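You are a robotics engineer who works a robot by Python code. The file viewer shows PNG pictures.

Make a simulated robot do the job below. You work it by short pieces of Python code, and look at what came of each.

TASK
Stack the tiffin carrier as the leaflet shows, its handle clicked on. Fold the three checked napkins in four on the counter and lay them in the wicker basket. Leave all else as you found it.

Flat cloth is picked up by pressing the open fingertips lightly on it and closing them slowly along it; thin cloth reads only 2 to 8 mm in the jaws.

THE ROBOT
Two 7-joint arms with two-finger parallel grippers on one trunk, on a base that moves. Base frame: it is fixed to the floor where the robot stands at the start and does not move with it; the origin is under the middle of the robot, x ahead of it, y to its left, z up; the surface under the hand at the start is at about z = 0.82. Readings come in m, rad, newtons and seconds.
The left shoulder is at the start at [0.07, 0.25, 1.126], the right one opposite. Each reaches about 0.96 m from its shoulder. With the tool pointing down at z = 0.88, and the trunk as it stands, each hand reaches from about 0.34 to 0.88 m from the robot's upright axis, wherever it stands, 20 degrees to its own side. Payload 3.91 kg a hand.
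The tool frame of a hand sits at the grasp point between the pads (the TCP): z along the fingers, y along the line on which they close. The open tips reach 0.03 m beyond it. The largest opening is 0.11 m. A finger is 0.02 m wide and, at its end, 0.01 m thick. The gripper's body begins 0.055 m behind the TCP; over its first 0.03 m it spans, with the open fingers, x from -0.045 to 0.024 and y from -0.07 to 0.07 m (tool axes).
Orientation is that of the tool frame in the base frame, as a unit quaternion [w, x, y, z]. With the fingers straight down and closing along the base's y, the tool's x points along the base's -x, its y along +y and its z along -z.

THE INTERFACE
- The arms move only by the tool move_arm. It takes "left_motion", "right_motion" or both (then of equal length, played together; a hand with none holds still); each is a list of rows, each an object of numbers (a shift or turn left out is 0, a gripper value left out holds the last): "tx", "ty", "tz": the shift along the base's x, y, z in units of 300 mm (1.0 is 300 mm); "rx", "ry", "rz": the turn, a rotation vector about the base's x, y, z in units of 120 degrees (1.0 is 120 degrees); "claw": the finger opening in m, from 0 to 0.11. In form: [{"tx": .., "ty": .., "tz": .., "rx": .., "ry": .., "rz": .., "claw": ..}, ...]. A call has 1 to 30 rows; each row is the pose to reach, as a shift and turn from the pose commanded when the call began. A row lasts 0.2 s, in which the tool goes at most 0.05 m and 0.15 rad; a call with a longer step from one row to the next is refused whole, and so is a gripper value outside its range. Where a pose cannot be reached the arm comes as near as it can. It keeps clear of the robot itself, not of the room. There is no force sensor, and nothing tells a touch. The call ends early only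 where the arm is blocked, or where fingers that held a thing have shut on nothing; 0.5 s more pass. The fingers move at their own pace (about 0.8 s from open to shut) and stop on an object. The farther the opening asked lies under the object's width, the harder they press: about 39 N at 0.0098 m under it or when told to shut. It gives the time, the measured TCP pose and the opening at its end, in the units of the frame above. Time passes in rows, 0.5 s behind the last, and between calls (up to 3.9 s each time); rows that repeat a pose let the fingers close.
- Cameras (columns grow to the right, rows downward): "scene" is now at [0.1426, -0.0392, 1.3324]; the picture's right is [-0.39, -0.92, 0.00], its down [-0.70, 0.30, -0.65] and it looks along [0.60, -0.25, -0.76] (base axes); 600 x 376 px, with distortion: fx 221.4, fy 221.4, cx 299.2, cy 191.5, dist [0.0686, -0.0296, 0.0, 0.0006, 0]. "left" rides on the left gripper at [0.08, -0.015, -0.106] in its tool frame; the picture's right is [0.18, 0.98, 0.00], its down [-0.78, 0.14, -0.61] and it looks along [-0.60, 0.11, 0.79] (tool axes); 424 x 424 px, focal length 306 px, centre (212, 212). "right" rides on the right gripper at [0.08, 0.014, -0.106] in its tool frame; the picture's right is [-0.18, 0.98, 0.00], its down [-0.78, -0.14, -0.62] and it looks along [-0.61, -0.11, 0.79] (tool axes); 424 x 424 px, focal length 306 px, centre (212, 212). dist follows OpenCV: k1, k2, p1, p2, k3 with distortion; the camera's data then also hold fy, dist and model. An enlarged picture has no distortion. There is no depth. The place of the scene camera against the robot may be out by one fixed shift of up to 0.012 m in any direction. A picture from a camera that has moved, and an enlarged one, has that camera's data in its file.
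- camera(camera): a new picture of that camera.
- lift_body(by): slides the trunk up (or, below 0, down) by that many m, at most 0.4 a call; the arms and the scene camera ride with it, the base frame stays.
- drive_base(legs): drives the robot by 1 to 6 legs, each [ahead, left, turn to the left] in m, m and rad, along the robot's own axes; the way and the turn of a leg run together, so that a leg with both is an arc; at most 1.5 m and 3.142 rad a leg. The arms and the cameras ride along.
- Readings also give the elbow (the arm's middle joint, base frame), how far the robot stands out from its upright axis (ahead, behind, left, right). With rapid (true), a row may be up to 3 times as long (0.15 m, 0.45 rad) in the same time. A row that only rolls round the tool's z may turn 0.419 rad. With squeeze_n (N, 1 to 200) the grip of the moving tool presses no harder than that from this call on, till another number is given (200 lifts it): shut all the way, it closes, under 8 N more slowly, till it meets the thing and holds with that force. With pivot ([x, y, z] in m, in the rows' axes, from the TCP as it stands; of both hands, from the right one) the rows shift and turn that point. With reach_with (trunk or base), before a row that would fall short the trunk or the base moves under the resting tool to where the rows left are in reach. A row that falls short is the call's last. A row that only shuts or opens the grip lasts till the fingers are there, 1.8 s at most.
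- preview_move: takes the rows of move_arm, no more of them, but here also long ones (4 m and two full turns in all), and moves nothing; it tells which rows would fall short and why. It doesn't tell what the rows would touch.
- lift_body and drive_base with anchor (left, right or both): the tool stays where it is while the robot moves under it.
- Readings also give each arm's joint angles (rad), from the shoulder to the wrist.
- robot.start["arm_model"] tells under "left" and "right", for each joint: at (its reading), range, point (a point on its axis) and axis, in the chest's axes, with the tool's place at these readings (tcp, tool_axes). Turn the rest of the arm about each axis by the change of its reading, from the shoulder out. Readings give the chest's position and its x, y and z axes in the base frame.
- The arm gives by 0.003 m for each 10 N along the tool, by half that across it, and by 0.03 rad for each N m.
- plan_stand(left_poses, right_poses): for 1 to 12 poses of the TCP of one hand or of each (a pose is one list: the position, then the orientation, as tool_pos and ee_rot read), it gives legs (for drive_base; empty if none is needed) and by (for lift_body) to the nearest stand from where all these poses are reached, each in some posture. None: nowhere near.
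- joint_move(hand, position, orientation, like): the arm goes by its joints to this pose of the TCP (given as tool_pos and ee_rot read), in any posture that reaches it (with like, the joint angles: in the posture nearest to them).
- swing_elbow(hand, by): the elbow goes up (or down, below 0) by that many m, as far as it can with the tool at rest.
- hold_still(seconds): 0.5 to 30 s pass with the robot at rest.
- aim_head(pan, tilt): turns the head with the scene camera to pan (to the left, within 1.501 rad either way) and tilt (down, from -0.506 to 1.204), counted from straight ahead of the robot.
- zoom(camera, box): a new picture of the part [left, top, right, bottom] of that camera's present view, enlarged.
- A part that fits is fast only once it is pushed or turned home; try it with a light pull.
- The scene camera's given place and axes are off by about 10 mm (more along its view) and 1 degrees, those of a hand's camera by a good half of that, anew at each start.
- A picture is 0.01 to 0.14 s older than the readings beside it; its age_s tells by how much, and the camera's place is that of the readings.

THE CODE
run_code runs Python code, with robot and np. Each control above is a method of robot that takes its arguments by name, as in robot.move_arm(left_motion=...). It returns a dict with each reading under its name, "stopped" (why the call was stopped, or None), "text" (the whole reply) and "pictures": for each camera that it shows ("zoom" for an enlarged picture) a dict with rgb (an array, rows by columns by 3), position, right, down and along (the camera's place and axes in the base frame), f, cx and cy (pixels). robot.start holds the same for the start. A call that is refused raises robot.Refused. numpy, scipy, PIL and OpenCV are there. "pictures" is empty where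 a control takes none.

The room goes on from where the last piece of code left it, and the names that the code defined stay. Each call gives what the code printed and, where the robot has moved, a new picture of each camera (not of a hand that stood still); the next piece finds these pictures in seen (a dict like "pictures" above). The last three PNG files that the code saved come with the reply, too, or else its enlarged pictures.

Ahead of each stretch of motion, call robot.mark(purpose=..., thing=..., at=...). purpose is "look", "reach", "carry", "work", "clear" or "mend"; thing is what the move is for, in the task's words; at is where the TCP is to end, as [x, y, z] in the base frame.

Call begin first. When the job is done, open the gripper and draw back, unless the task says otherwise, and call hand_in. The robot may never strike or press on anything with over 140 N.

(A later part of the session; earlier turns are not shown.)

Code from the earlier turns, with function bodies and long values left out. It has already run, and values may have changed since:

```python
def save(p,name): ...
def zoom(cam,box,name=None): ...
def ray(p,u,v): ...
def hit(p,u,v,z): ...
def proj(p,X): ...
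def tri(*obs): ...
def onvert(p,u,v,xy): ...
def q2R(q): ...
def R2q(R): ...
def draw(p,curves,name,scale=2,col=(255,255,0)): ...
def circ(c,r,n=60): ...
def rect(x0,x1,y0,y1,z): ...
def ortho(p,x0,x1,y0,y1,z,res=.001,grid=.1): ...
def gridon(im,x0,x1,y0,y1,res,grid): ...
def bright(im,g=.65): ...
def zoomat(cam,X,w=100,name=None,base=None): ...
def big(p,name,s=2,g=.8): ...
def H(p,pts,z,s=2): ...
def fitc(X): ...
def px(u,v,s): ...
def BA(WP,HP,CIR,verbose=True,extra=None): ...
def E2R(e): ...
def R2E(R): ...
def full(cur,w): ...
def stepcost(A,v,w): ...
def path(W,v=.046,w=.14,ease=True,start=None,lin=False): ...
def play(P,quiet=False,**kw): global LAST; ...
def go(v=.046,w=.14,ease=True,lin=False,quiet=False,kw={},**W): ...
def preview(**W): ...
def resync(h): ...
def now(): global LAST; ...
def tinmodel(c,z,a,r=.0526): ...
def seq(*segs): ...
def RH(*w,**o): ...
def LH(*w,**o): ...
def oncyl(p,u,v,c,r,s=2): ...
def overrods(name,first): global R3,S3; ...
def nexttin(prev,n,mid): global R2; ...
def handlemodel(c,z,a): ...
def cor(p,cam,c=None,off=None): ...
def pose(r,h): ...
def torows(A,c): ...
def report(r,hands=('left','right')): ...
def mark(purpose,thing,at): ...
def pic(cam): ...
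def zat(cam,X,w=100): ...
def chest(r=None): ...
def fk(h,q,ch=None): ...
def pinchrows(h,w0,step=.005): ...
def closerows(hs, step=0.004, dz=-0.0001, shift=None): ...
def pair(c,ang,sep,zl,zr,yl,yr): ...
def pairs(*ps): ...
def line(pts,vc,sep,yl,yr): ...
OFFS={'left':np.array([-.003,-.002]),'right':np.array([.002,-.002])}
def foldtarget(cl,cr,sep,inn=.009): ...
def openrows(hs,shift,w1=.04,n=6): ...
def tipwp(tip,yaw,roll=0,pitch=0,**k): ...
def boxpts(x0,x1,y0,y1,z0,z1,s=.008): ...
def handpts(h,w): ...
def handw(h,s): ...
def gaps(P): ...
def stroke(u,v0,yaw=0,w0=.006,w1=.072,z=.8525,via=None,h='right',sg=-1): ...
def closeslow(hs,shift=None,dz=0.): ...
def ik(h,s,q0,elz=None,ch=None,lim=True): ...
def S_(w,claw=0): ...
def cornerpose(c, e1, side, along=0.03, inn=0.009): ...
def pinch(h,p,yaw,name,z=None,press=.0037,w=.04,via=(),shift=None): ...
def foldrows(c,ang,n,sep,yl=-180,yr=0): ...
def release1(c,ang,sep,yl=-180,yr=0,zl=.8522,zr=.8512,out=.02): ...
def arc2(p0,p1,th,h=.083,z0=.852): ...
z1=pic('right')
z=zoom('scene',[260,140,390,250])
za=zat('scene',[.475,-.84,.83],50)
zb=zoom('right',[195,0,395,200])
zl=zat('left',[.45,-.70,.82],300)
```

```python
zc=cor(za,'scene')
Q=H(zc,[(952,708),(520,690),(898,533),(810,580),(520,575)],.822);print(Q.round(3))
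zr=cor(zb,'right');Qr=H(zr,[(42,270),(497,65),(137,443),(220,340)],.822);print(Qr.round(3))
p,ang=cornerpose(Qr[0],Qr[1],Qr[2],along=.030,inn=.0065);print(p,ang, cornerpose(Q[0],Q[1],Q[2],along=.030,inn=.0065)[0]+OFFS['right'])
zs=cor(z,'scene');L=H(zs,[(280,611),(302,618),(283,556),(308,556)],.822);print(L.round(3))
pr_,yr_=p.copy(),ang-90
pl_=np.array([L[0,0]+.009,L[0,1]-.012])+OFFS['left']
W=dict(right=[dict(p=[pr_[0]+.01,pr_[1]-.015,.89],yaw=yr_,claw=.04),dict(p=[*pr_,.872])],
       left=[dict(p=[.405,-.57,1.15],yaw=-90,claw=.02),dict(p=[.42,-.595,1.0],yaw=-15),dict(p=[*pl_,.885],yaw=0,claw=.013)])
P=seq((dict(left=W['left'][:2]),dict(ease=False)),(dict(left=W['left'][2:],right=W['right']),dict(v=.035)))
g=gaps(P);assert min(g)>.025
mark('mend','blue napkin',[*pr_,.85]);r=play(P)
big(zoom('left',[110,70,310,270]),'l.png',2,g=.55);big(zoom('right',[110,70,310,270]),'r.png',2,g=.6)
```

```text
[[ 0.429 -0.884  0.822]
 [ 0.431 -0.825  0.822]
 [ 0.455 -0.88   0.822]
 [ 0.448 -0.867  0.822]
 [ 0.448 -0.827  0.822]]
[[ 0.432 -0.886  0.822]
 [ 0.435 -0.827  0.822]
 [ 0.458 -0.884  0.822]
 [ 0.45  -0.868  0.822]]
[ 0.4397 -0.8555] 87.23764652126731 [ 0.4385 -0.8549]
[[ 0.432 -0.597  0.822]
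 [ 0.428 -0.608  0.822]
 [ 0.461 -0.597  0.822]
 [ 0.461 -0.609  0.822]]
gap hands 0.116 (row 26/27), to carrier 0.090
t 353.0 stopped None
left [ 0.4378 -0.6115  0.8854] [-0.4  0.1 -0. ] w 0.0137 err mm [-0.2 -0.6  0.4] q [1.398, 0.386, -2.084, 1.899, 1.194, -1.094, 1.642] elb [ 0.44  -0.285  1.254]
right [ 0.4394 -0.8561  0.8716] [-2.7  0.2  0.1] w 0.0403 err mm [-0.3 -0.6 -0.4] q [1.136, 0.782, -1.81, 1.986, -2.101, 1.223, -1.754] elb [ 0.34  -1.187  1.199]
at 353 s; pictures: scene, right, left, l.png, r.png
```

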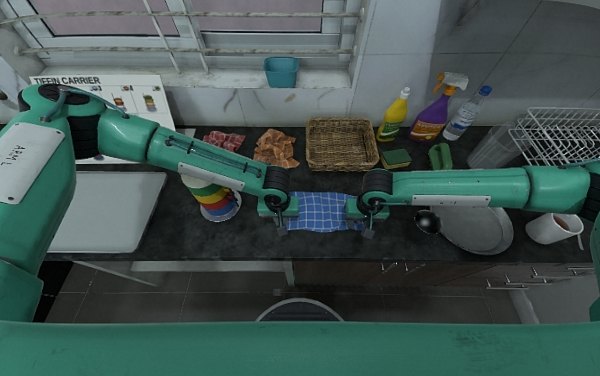

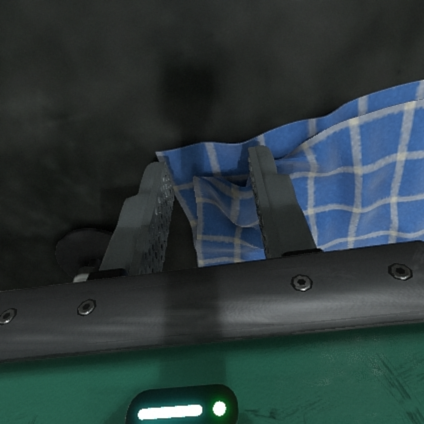

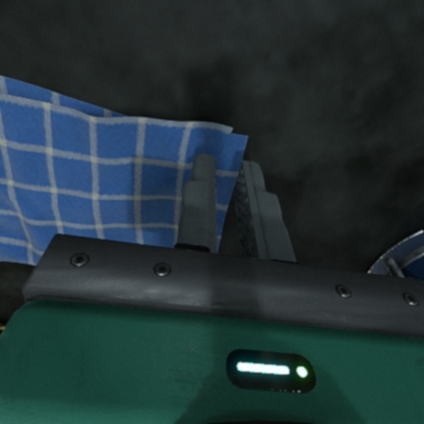

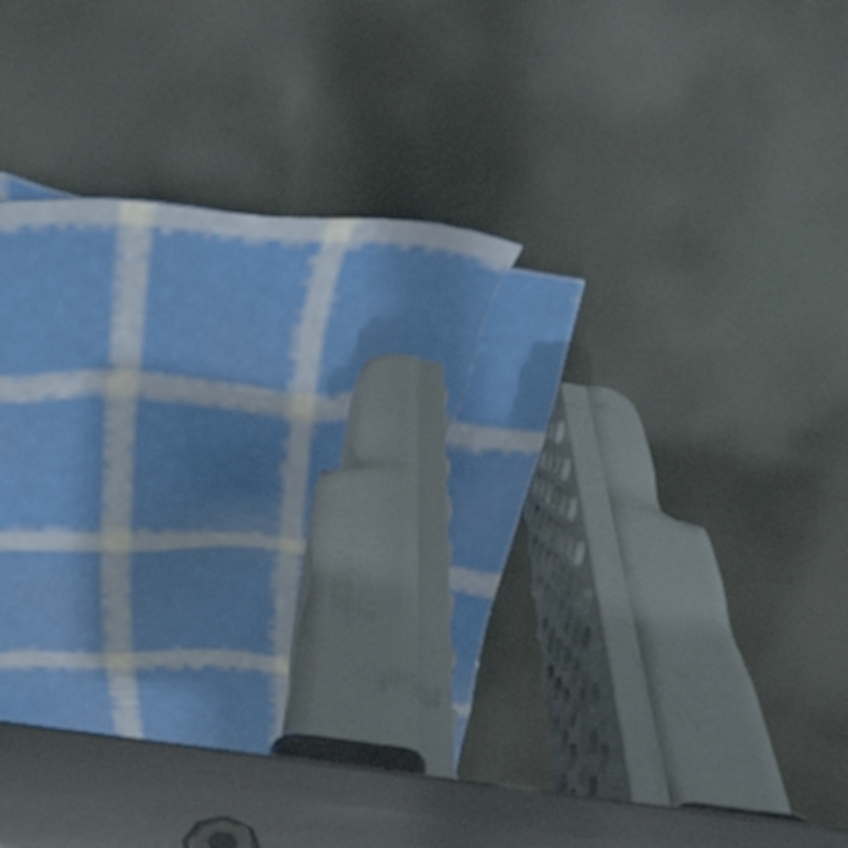

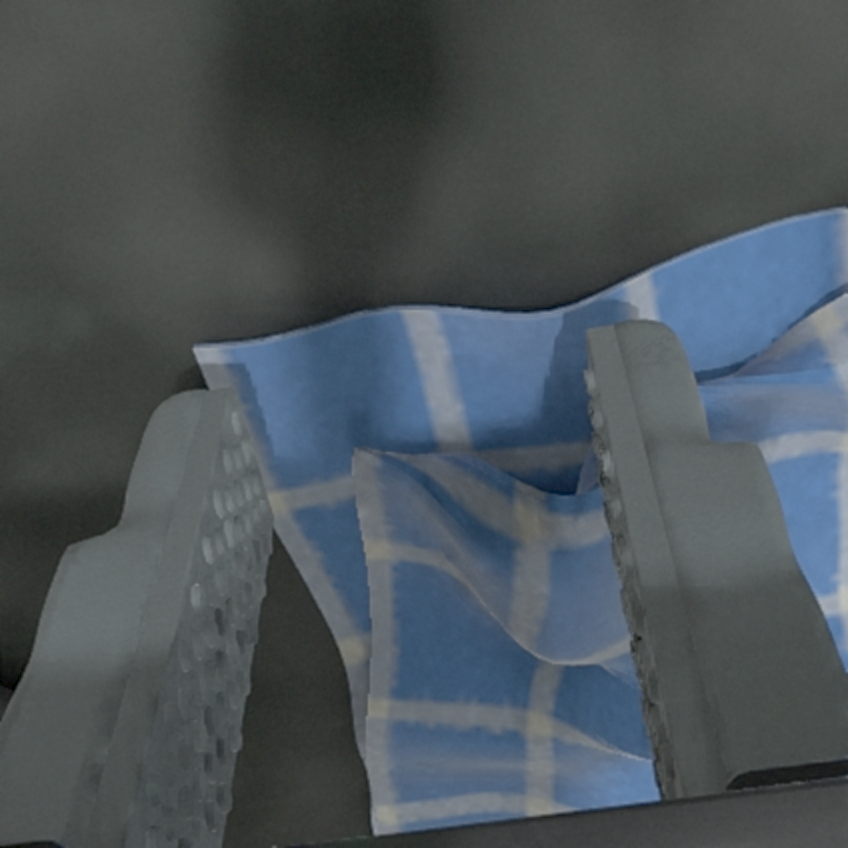

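```python
e=np.array([np.cos(np.radians(ang)),np.sin(np.radians(ang)),0])
r=pinch('right',pr_+[-.002,0],yr_,'blue napkin',z=.8513,press=.0025,shift=e*.016)
zl=zoom('left',[110,70,310,270]);big(zl,'l.png',2,g=.55);big(zoom('right',[110,70,310,270]),'r.png',2,g=.6)
```

```text
gap hands 0.116 (row 0/3), to carrier 0.095
t 354.1 stopped None
right [ 0.438  -0.8554  0.8506] [-2.7  0.1 -0. ] w 0.0403 err mm [0.3 0.  1.8] q [1.105, 0.764, -1.822, 1.946, -2.133, 1.196, -1.756] elb [ 0.339 -1.182  1.188]
t 356.0 stopped None
right [ 0.4393 -0.8398  0.8506] [-2.6 -0.3 -0.3] w 0.0017 err mm [ 0.8 -0.4  1.8] q [1.103, 0.726, -1.817, 1.937, -2.14, 1.213, -1.73] elb [ 0.348 -1.171  1.183]
at 356 s; pictures: scene, right, l.png, r.png
```

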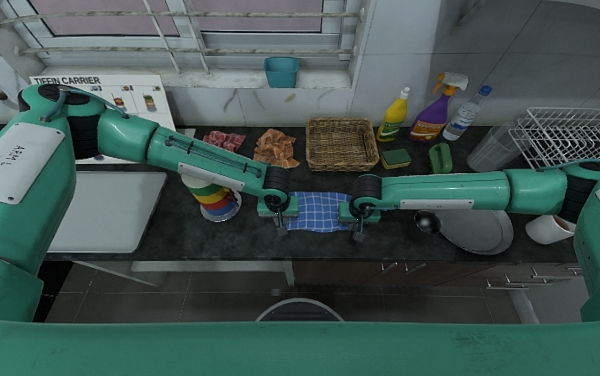

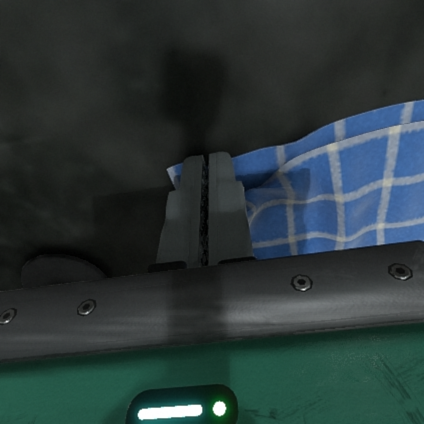

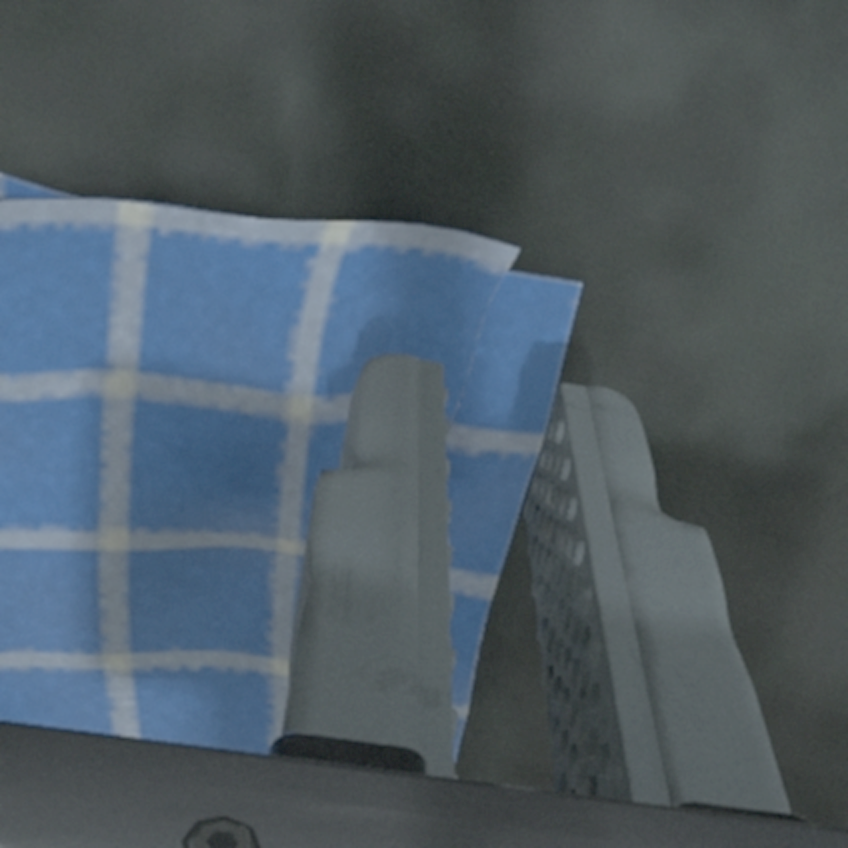

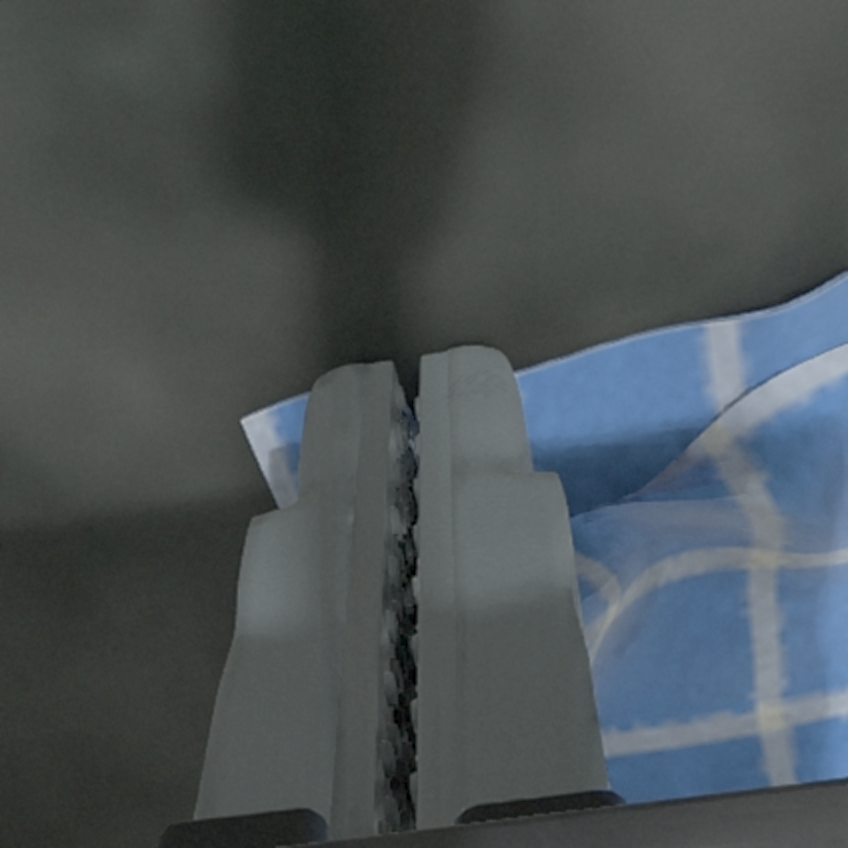

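```python
zc=cor(zl,'left');Q=H(zc,[(582,282),(520,247),(478,352),(545,435),(450,420)],.823);print(Q.round(4))
vt=np.interp(Q[0,0]+.009,[Q[1,0],Q[2,0]],[Q[1,1],Q[2,1]]);print(vt)
w0=.013;vA=vt+.0028;u=Q[0,0]+.009
P=stroke(u,vA-w0/2,yaw=0,w0=w0,w1=.082,z=.8505,h='left',sg=-1)
P['left']=P['left'][:-len(path(dict(left=[dict(d=[0,0,.04])]),v=.025)['left'])]
print(P['left'][:,[0,1,2,6]].round(4));g=gaps(P);assert min(g)>.025
mark('mend','blue napkin',P['left'][-1][:3]);r=play(P)
zl=zoom('left',[60,20,360,320]);big(zl,'l.png',2,g=.55)
```

```text
[[ 0.428  -0.5976  0.823 ]
 [ 0.4244 -0.6077  0.823 ]
 [ 0.4418 -0.6103  0.823 ]
 [ 0.4541 -0.597   0.823 ]
 [ 0.4541 -0.6123  0.823 ]]
-0.609614348401367
[[ 0.437  -0.6133  0.8705  0.013 ]
 [ 0.437  -0.6133  0.8638  0.013 ]
 [ 0.437  -0.6133  0.8572  0.013 ]
 [ 0.437  -0.6133  0.8505  0.013 ]
 [ 0.437  -0.6176  0.8505  0.0216]
 [ 0.437  -0.6219  0.8505  0.0303]
 [ 0.437  -0.6263  0.8505  0.0389]
 [ 0.437  -0.6306  0.8505  0.0475]
 [ 0.437  -0.6349  0.8505  0.0561]
 [ 0.437  -0.6392  0.8505  0.0647]
 [ 0.437  -0.6435  0.8505  0.0734]
 [ 0.437  -0.6478  0.8505  0.082 ]]
gap hands 0.063 (row 11/12), to carrier 0.097
t 358.9 stopped None
left [ 0.4368 -0.6485  0.8525] [-0.1 -0.  -0.2] w 0.0818 err mm [-0.2 -0.7  2. ] q [1.328, 0.284, -2.079, 1.791, 1.171, -1.079, 1.667] elb [ 0.445 -0.324  1.225]
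at 359 s; pictures: scene, left, l.png
```

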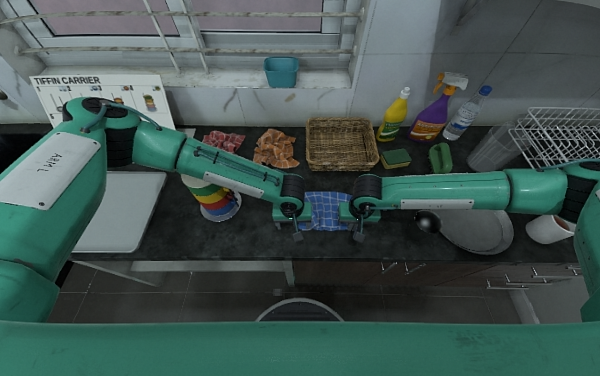

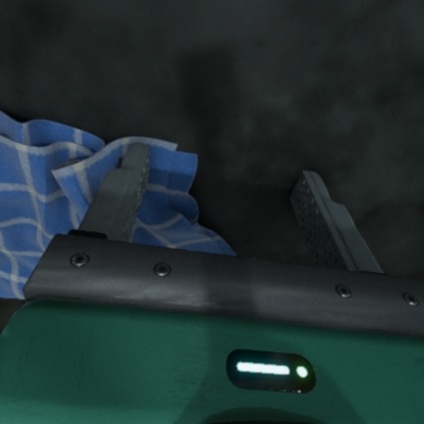

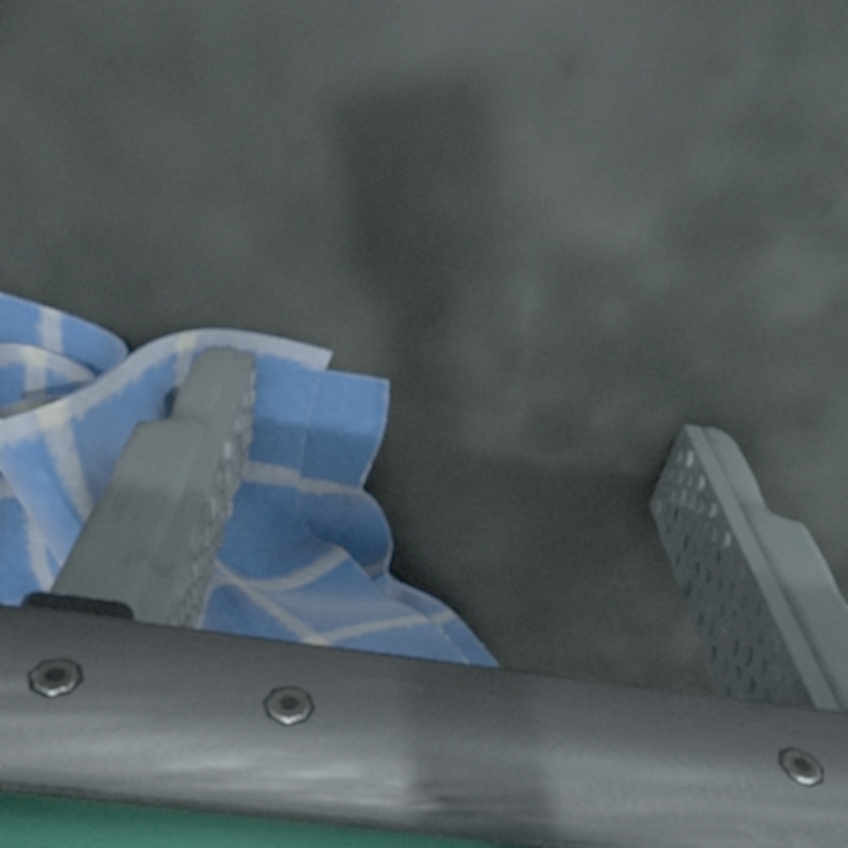

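```python
P=seq((dict(left=[dict(d=[0,0,.04]),dict(p=[.42,-.58,.97],claw=.04)],right=[dict(d=[0,0,.02]),dict(p=[.435,-.82,.93])]),dict(v=.035,ease=False)),
      (dict(left=[dict(p=[.39,-.51,1.08])],right=[dict(p=[.42,-.75,1.17])]),dict(v=.035)))
g=gaps(P);assert min(g)>.025
mark('mend','blue napkin',[.42,-.75,1.17]);r=play(P)
z=zoom('scene',[250,130,400,260]);big(z,'z.png',2)
```

```text
gap hands 0.063 (row 0/14), to carrier 0.077
t 362.9 stopped None
left [ 0.3896 -0.5102  1.0805] [-0.1  0.1 -0.2] w 0.04 err mm [-0.4 -0.2  0.5] q [1.759, 0.768, -1.965, 2.358, 1.477, -1.286, 1.573] elb [ 0.366 -0.154  1.377]
right [ 0.42   -0.7505  1.1701] [-2.5 -0.  -0.1] w 0.0017 err mm [-0.  -0.5  0.1] q [1.562, 0.572, -1.459, 2.204, -1.517, 1.663, -1.463] elb [ 0.419 -1.119  1.327]
at 363 s; pictures: scene, right, left, z.png
```

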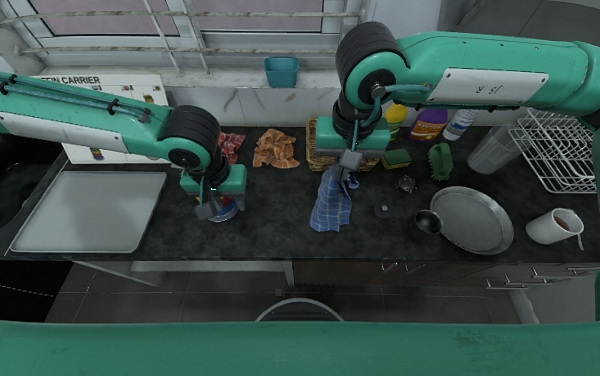

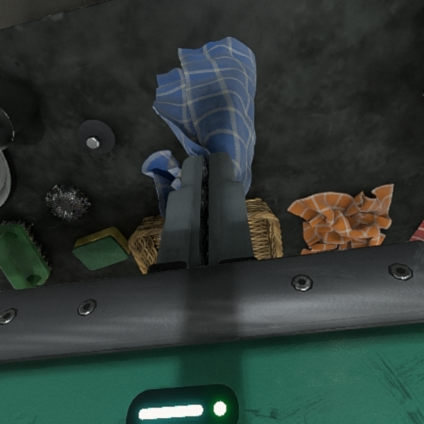

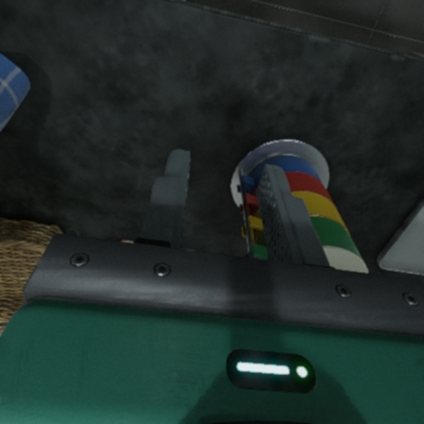

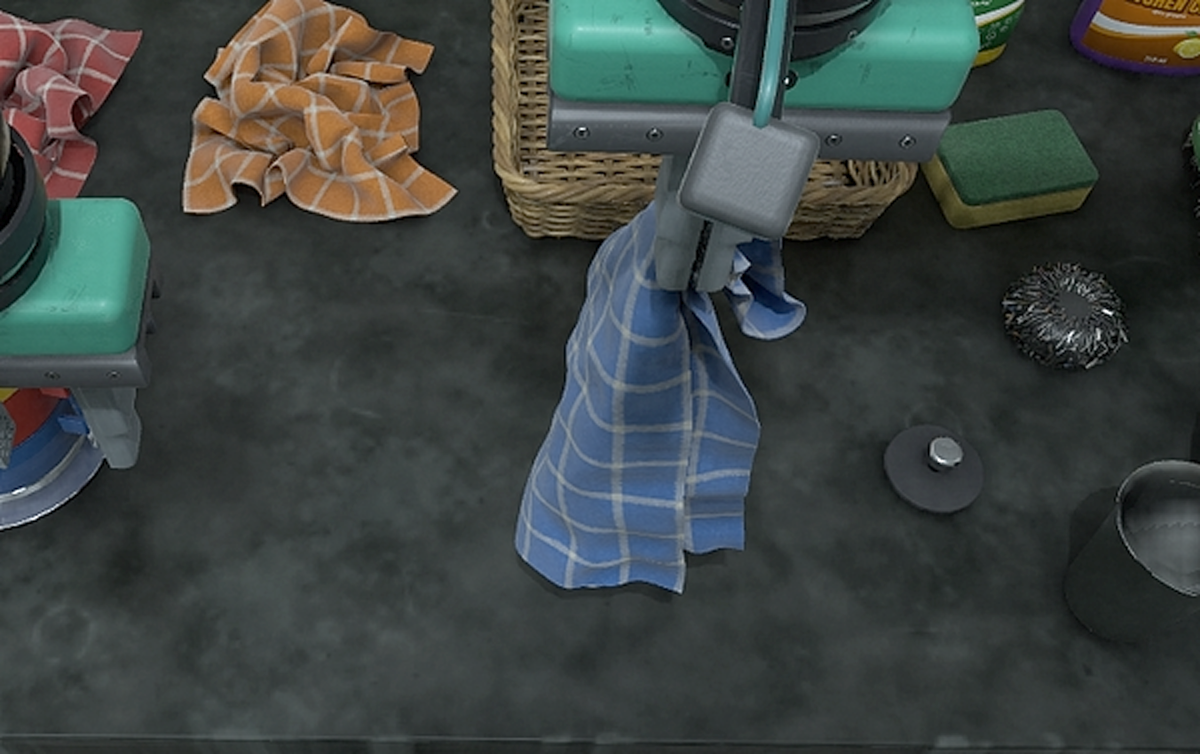

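```python
big(zoom('right',[120,80,280,240]),'r.png',2,g=.6)
za=zoom('scene',[320,155,375,200]);big(za,'z.png',2,g=.7)
```

```text
at 365 s; pictures: r.png, z.png
```

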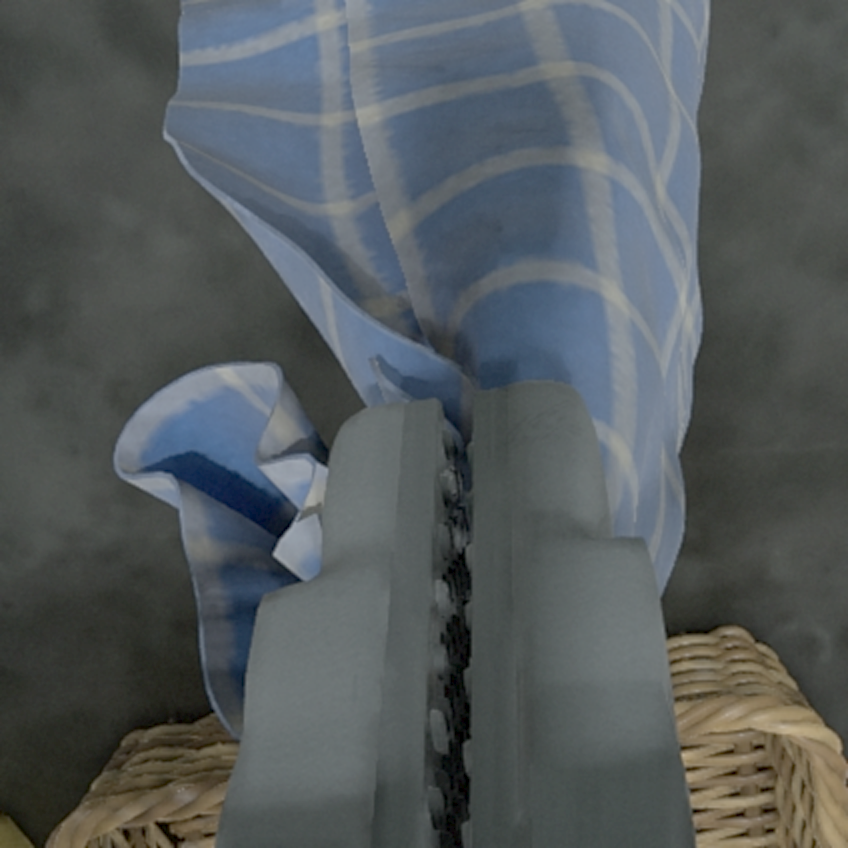

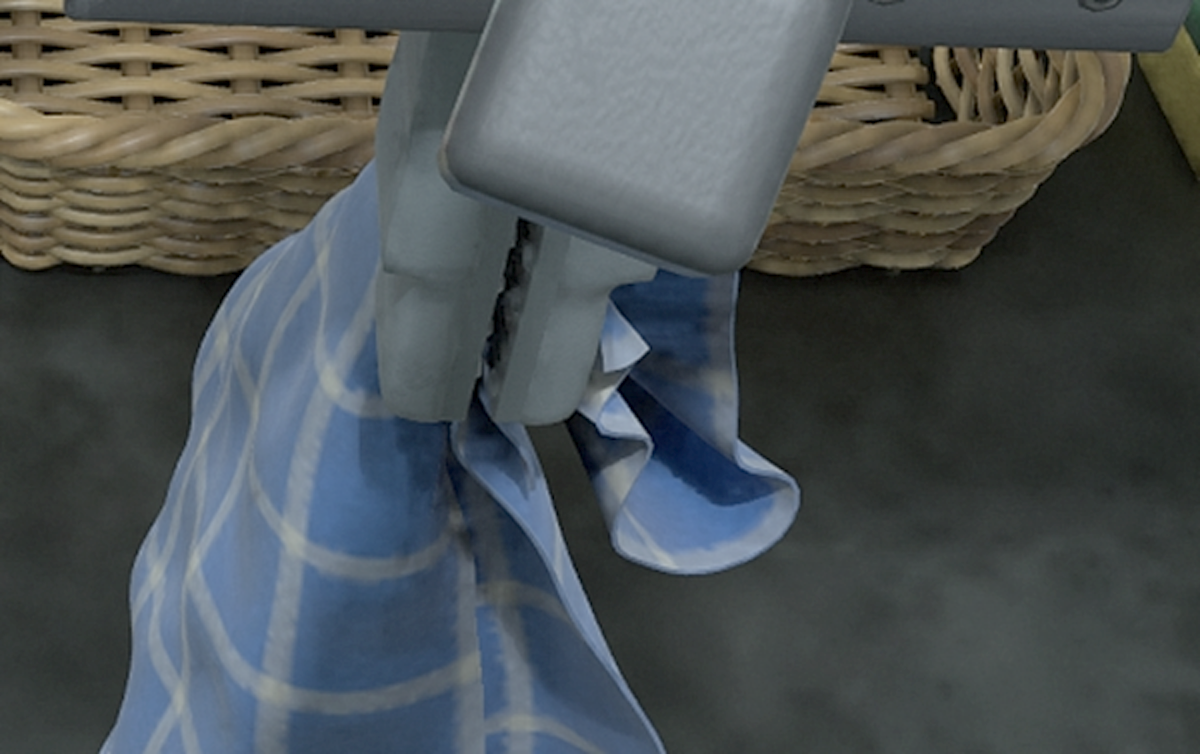

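```python
z=zoom('scene',[290,170,380,245]);big(z,'z.png',2,g=.7)
zb=zoom('right',[130,10,290,170]);big(zb,'r.png',2,g=.7)
```

```text
at 365 s; pictures: z.png, r.png
```

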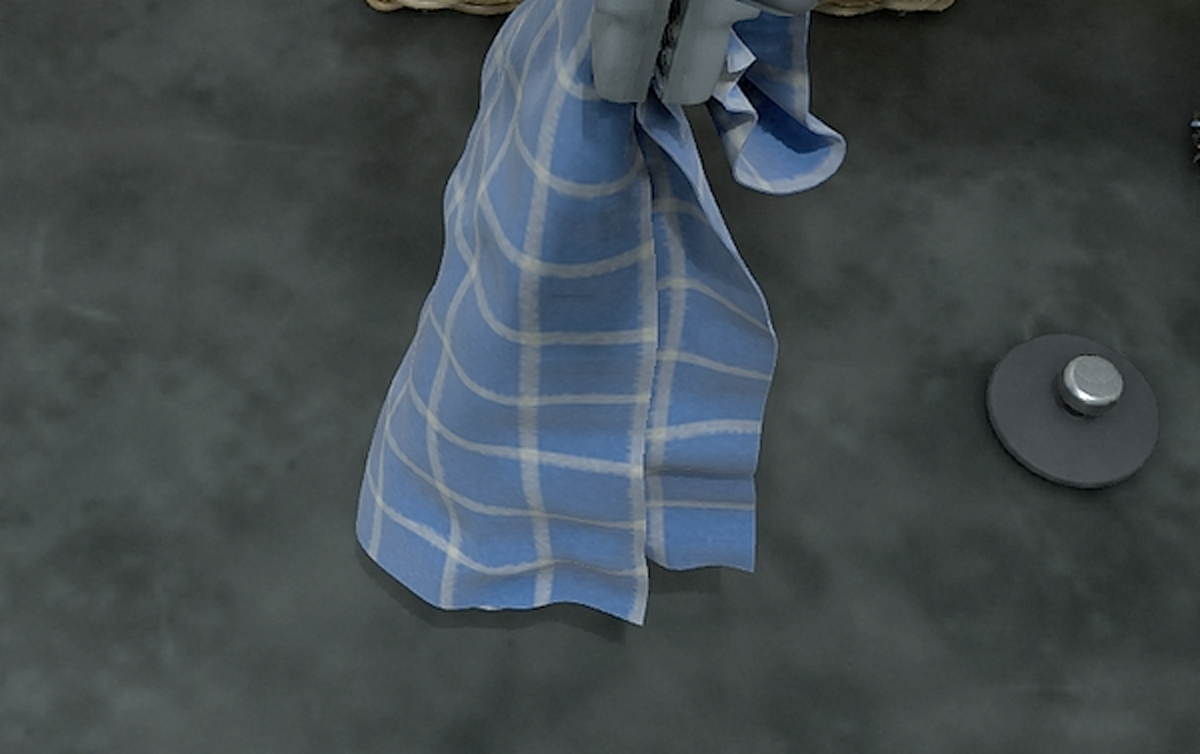

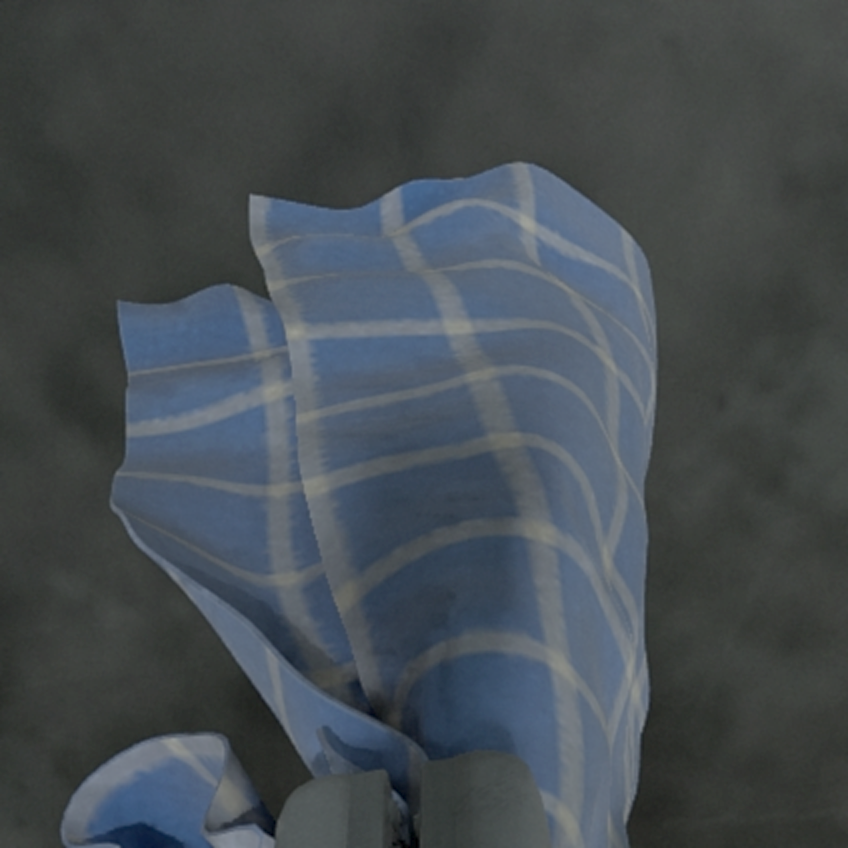

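```python
W=dict(right=[dict(p=[.405,-.68,1.155],yaw=-40),dict(p=[.42,-.69,1.115],yaw=-45),dict(p=[.47,-.75,1.05]),dict(p=[.54,-.835,.945])])
P=path(W,v=.028);g=gaps(P);assert min(g)>.025
mark('mend','blue napkin',[.54,-.835,.945]);r=play(P)
z=zoom('scene',[250,150,380,260]);big(z,'z.png',2)
```

```text
gap hands 0.022 (row 5/17), to carrier 0.105
Traceback (most recent call last):
  File "code134", line 2, in <module>
    P=path(W,v=.028);g=gaps(P);assert min(g)>.025
                                      ^^^^^^^^^^^
AssertionError
at 365 s; pictures: none, as the robot has not moved
```

```python
W=dict(right=[dict(p=[.405,-.715,1.155],yaw=-35),dict(p=[.42,-.72,1.115],yaw=-40),dict(p=[.475,-.77,1.05]),dict(p=[.55,-.845,.945])])
P=path(W,v=.028);g=gaps(P);assert min(g)>.025
mark('mend','blue napkin',[.55,-.845,.945]);r=play(P)
z=zoom('scene',[250,150,380,260]);big(z,'z.png',2)
```

```text
gap hands 0.053 (row 5/16), to carrier 0.105
t 369.0 stopped None
right [ 0.5495 -0.8456  0.9437] [-39.5   0.1  -0.2] w 0.0017 err mm [-0.5 -0.6 -1.3] q [1.288, 0.696, -1.703, 1.778, -1.859, 1.316, -1.316] elb [ 0.378 -1.161  1.235]
at 369 s; pictures: scene, right, z.png
```

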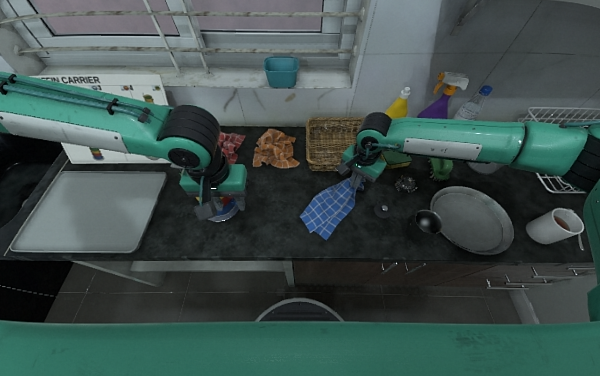

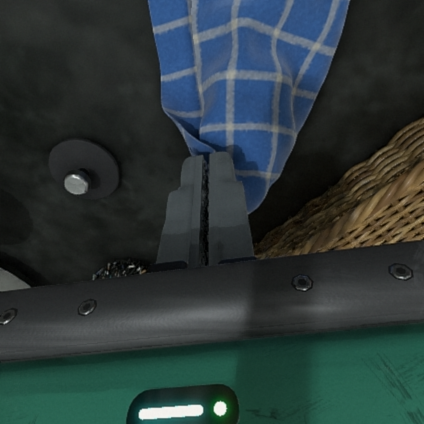

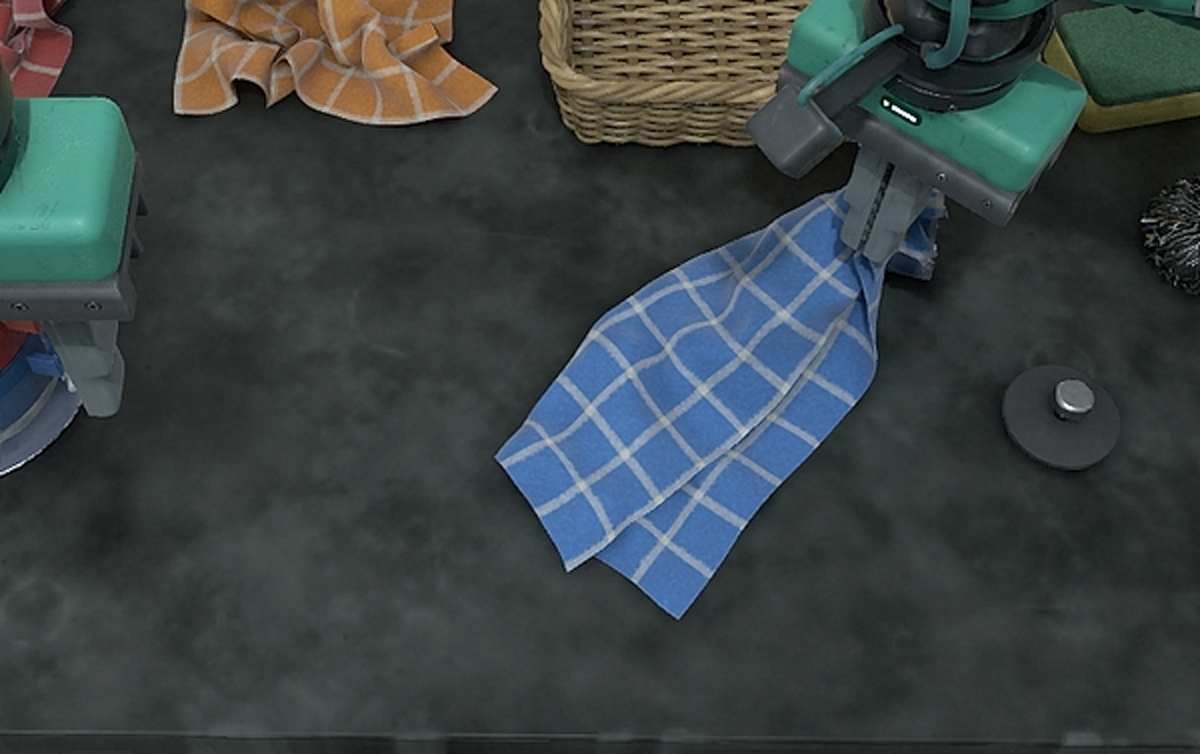

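```python
zc=cor(z,'scene');Q=H(zc,[(678,618),(745,524),(637,581)],.822);print(Q.round(3))
p,ang=cornerpose(*Q);p=p+OFFS['left'];yaw=ang+90;print(p,ang,yaw)
P=seq(RH(dict(p=[.578,-.876,.868]),v=.025),RH(dict(d=[.003,-.003,.003],claw=.04),one=True),RH(dict(d=[.003,-.003,.015]),one=True),RH(dict(d=[0,0,.03]),one=True),
      (dict(right=[dict(p=[.56,-.93,.99],yaw=-20),dict(p=[.52,-.97,1.03],yaw=-5)],left=[dict(p=[.39,-.62,1.02],yaw=yaw*.5),dict(p=[p[0]-.003,p[1]+.01,.90],yaw=yaw)]),dict(v=.042)))
g=gaps(P);assert min(g)>.025
preview(left=[dict(p=[*p,.848],yaw=yaw)])
mark('mend','blue napkin',[*p,.852]);r=play(P)
zl=zoom('left',[60,20,360,320]);big(zl,'l.png',2,g=.55)
print(proj(cor(zl,'left'),[[*(Q[0][:2]+OFFS['left']),.822]])*2)
z=zoom('scene',[250,150,380,260]);big(z,'z.png',2)
```

```text
[[ 0.395 -0.753  0.822]
 [ 0.442 -0.789  0.822]
 [ 0.413 -0.735  0.822]]
[ 0.422  -0.7668] -37.01627938230716 52.98372061769284
gap hands 0.102 (row 16/18), to carrier 0.105
every row is in reach
t 373.8 stopped None
left [ 0.4187 -0.7569  0.9004] [52.9  0.2  0.1] w 0.04 err mm [-0.4 -0.1  0.4] q [1.328, 0.065, -1.957, 1.712, 1.257, -1.22, 2.672] elb [ 0.458 -0.412  1.225]
right [ 0.5199 -0.9708  1.0298] [-5.1 -0.2  0. ] w 0.0398 err mm [-0.1 -0.8 -0.2] q [1.431, 1.038, -1.686, 1.976, -1.738, 1.381, -2.094] elb [ 0.289 -1.254  1.295]
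[[562.2022 285.484 ]]
at 374 s; pictures: scene, right, left, l.png, z.png
```

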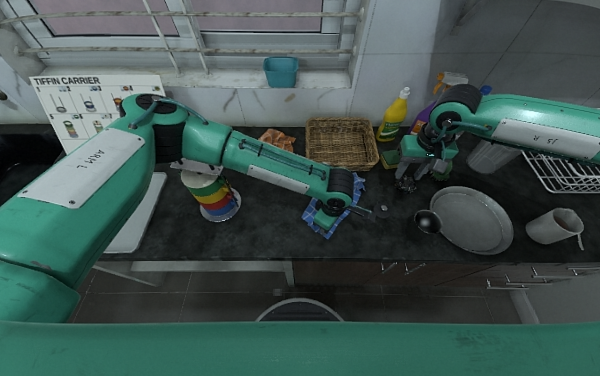

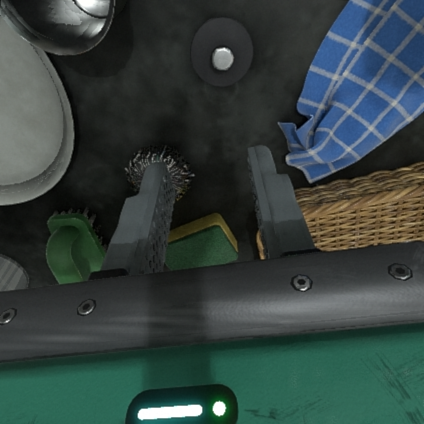

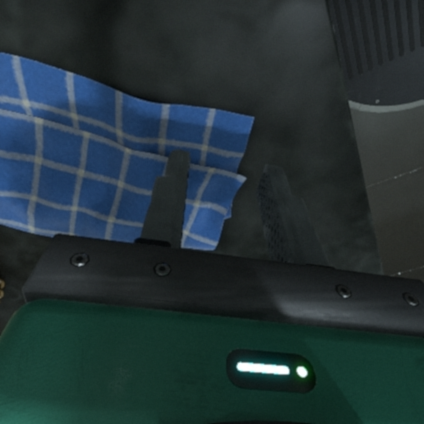

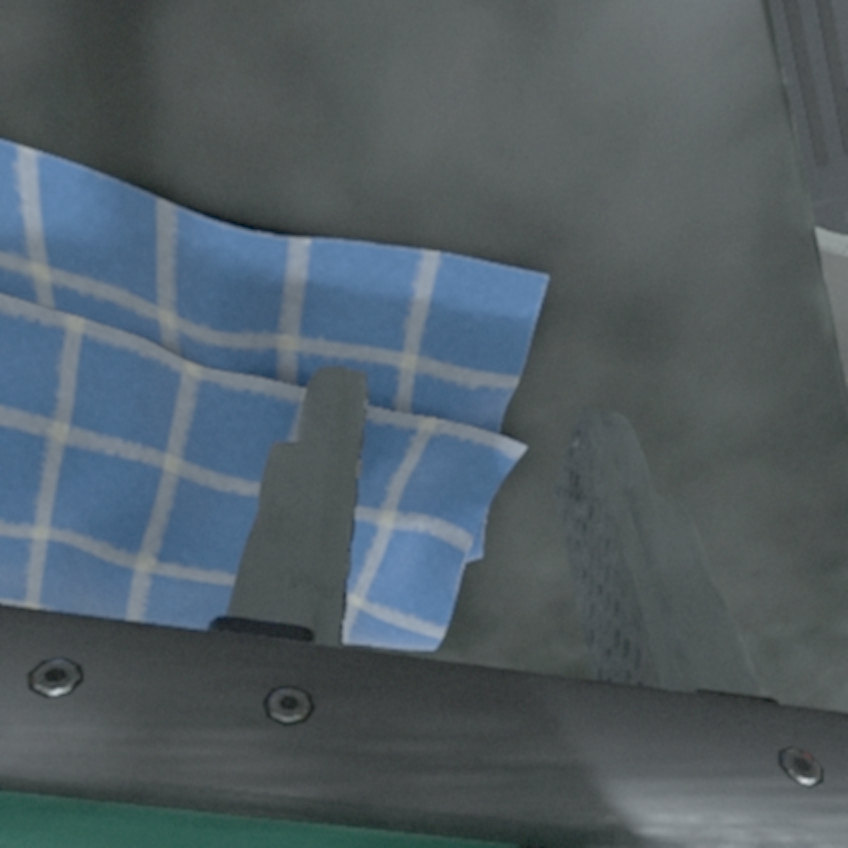

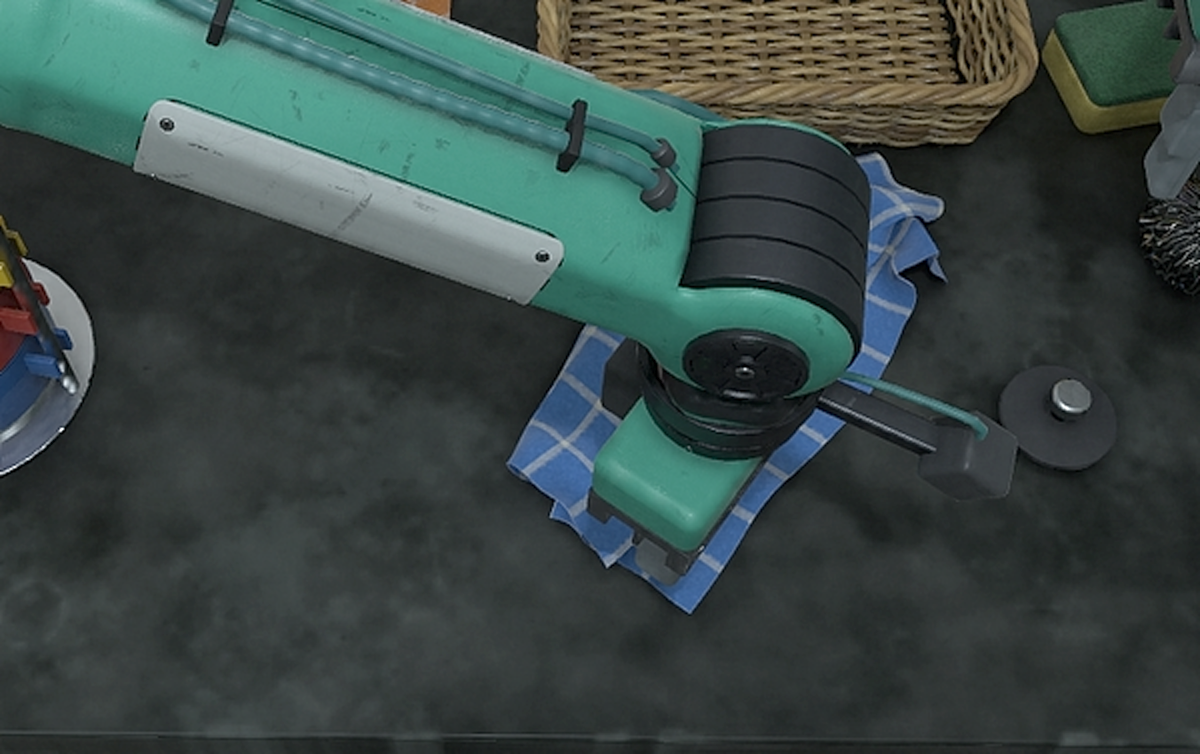

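```python
zc=cor(zl,'left');Q=H(zc,[(548,275),(298,238),(517,383)],.822);print(Q.round(3))
p,ang=cornerpose(*Q);yaw=ang+90;e=np.array([np.cos(np.radians(ang)),np.sin(np.radians(ang)),0]);print(p,ang)
r=pinch('left',p,yaw,'blue napkin',z=.8522,press=.0026,shift=e*.016)
assert .0012<r['left_gripper_width']<.01
mark('mend','blue napkin',[.43,-.70,1.2])
P=path(dict(left=[dict(d=[0,0,.03]),dict(p=[.45,-.76,1.0],yaw=yaw-15),dict(p=[.44,-.72,1.215],yaw=5)]),v=.04);g=gaps(P);assert min(g)>.025
r=play(P)
z=zoom('scene',[250,130,400,260]);big(z,'z.png',2)
```

```text
[[ 0.394 -0.759  0.822]
 [ 0.44  -0.792  0.822]
 [ 0.411 -0.737  0.822]]
[ 0.4238 -0.7693] -35.14168867435306
gap hands 0.103 (row 1/4), to carrier 0.257
t 375.0 stopped None
left [ 0.4229 -0.7697  0.8524] [54.8  0.3 -0. ] w 0.04 err mm [-0.9 -0.4  2.8] q [1.255, 0.017, -1.995, 1.588, 1.218, -1.166, 2.667] elb [ 0.448 -0.43   1.195]
t 377.3 stopped None
left [ 0.4364 -0.779   0.8522] [54.5  0.2 -0.1] w 0.002 err mm [-0.5 -0.5  2.6] q [1.251, 0.0, -1.981, 1.538, 1.234, -1.168, 2.625] elb [ 0.448 -0.438  1.194]
gap hands 0.058 (row 2/11), to carrier 0.244
t 379.9 stopped None
left [ 0.44   -0.7199  1.2159] [ 5.1  0.2 -0.1] w 0.002 err mm [0.  0.1 0.9] q [1.773, 0.229, -1.559, 1.911, 1.775, -1.555, 1.77] elb [ 0.456 -0.347  1.408]
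at 380 s; pictures: scene, left, z.png
```

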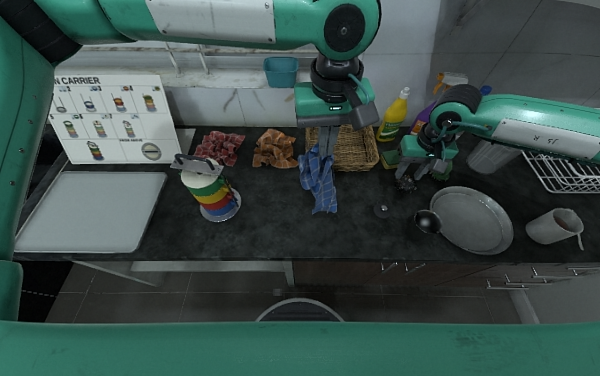

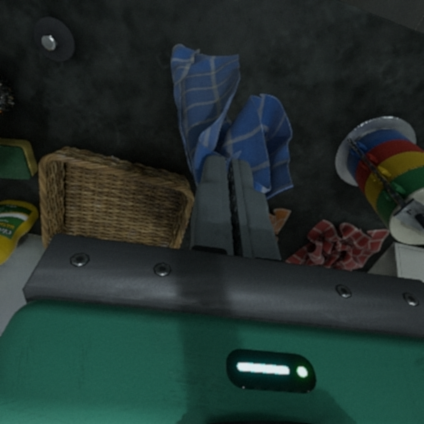

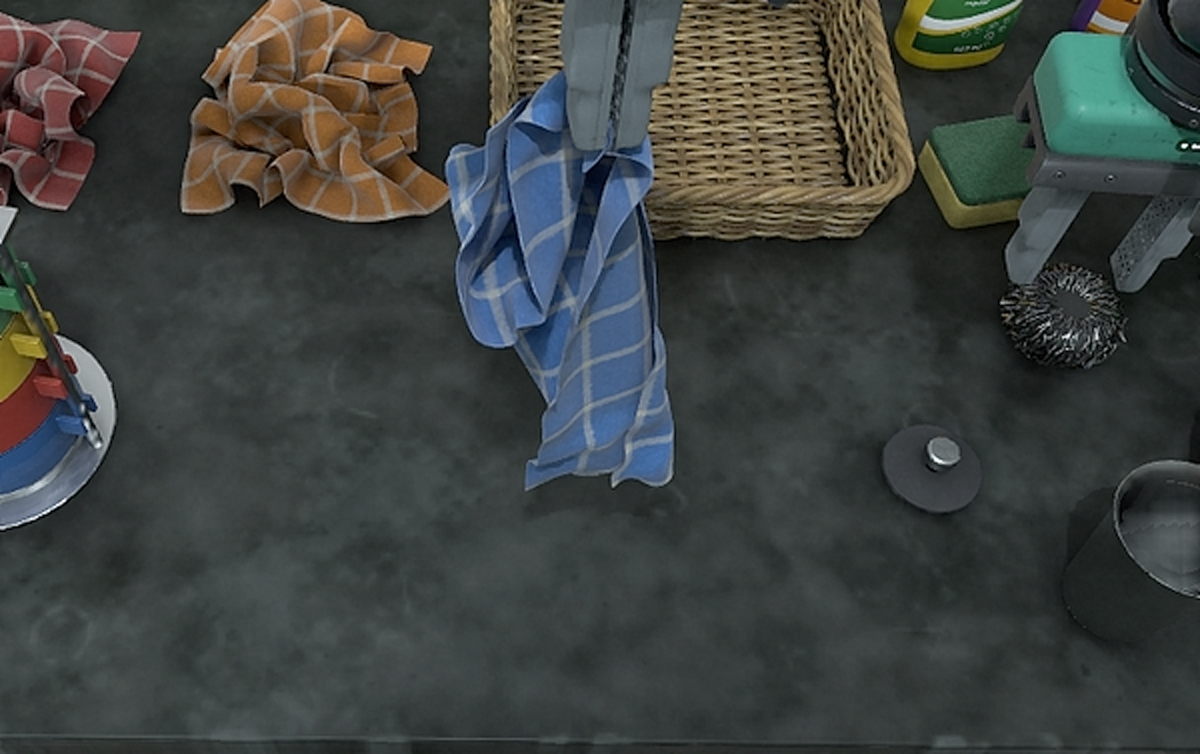

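```python
za=zoom('scene',[275,135,375,220]);big(za,'z.png',2,g=.7)
zl=zoom('left',[140,25,320,205]);big(zl,'l.png',2,g=.5)
pr=pic('right');big(pr,'r.png',2)
```

```text
at 385 s; pictures: z.png, l.png, r.png
```

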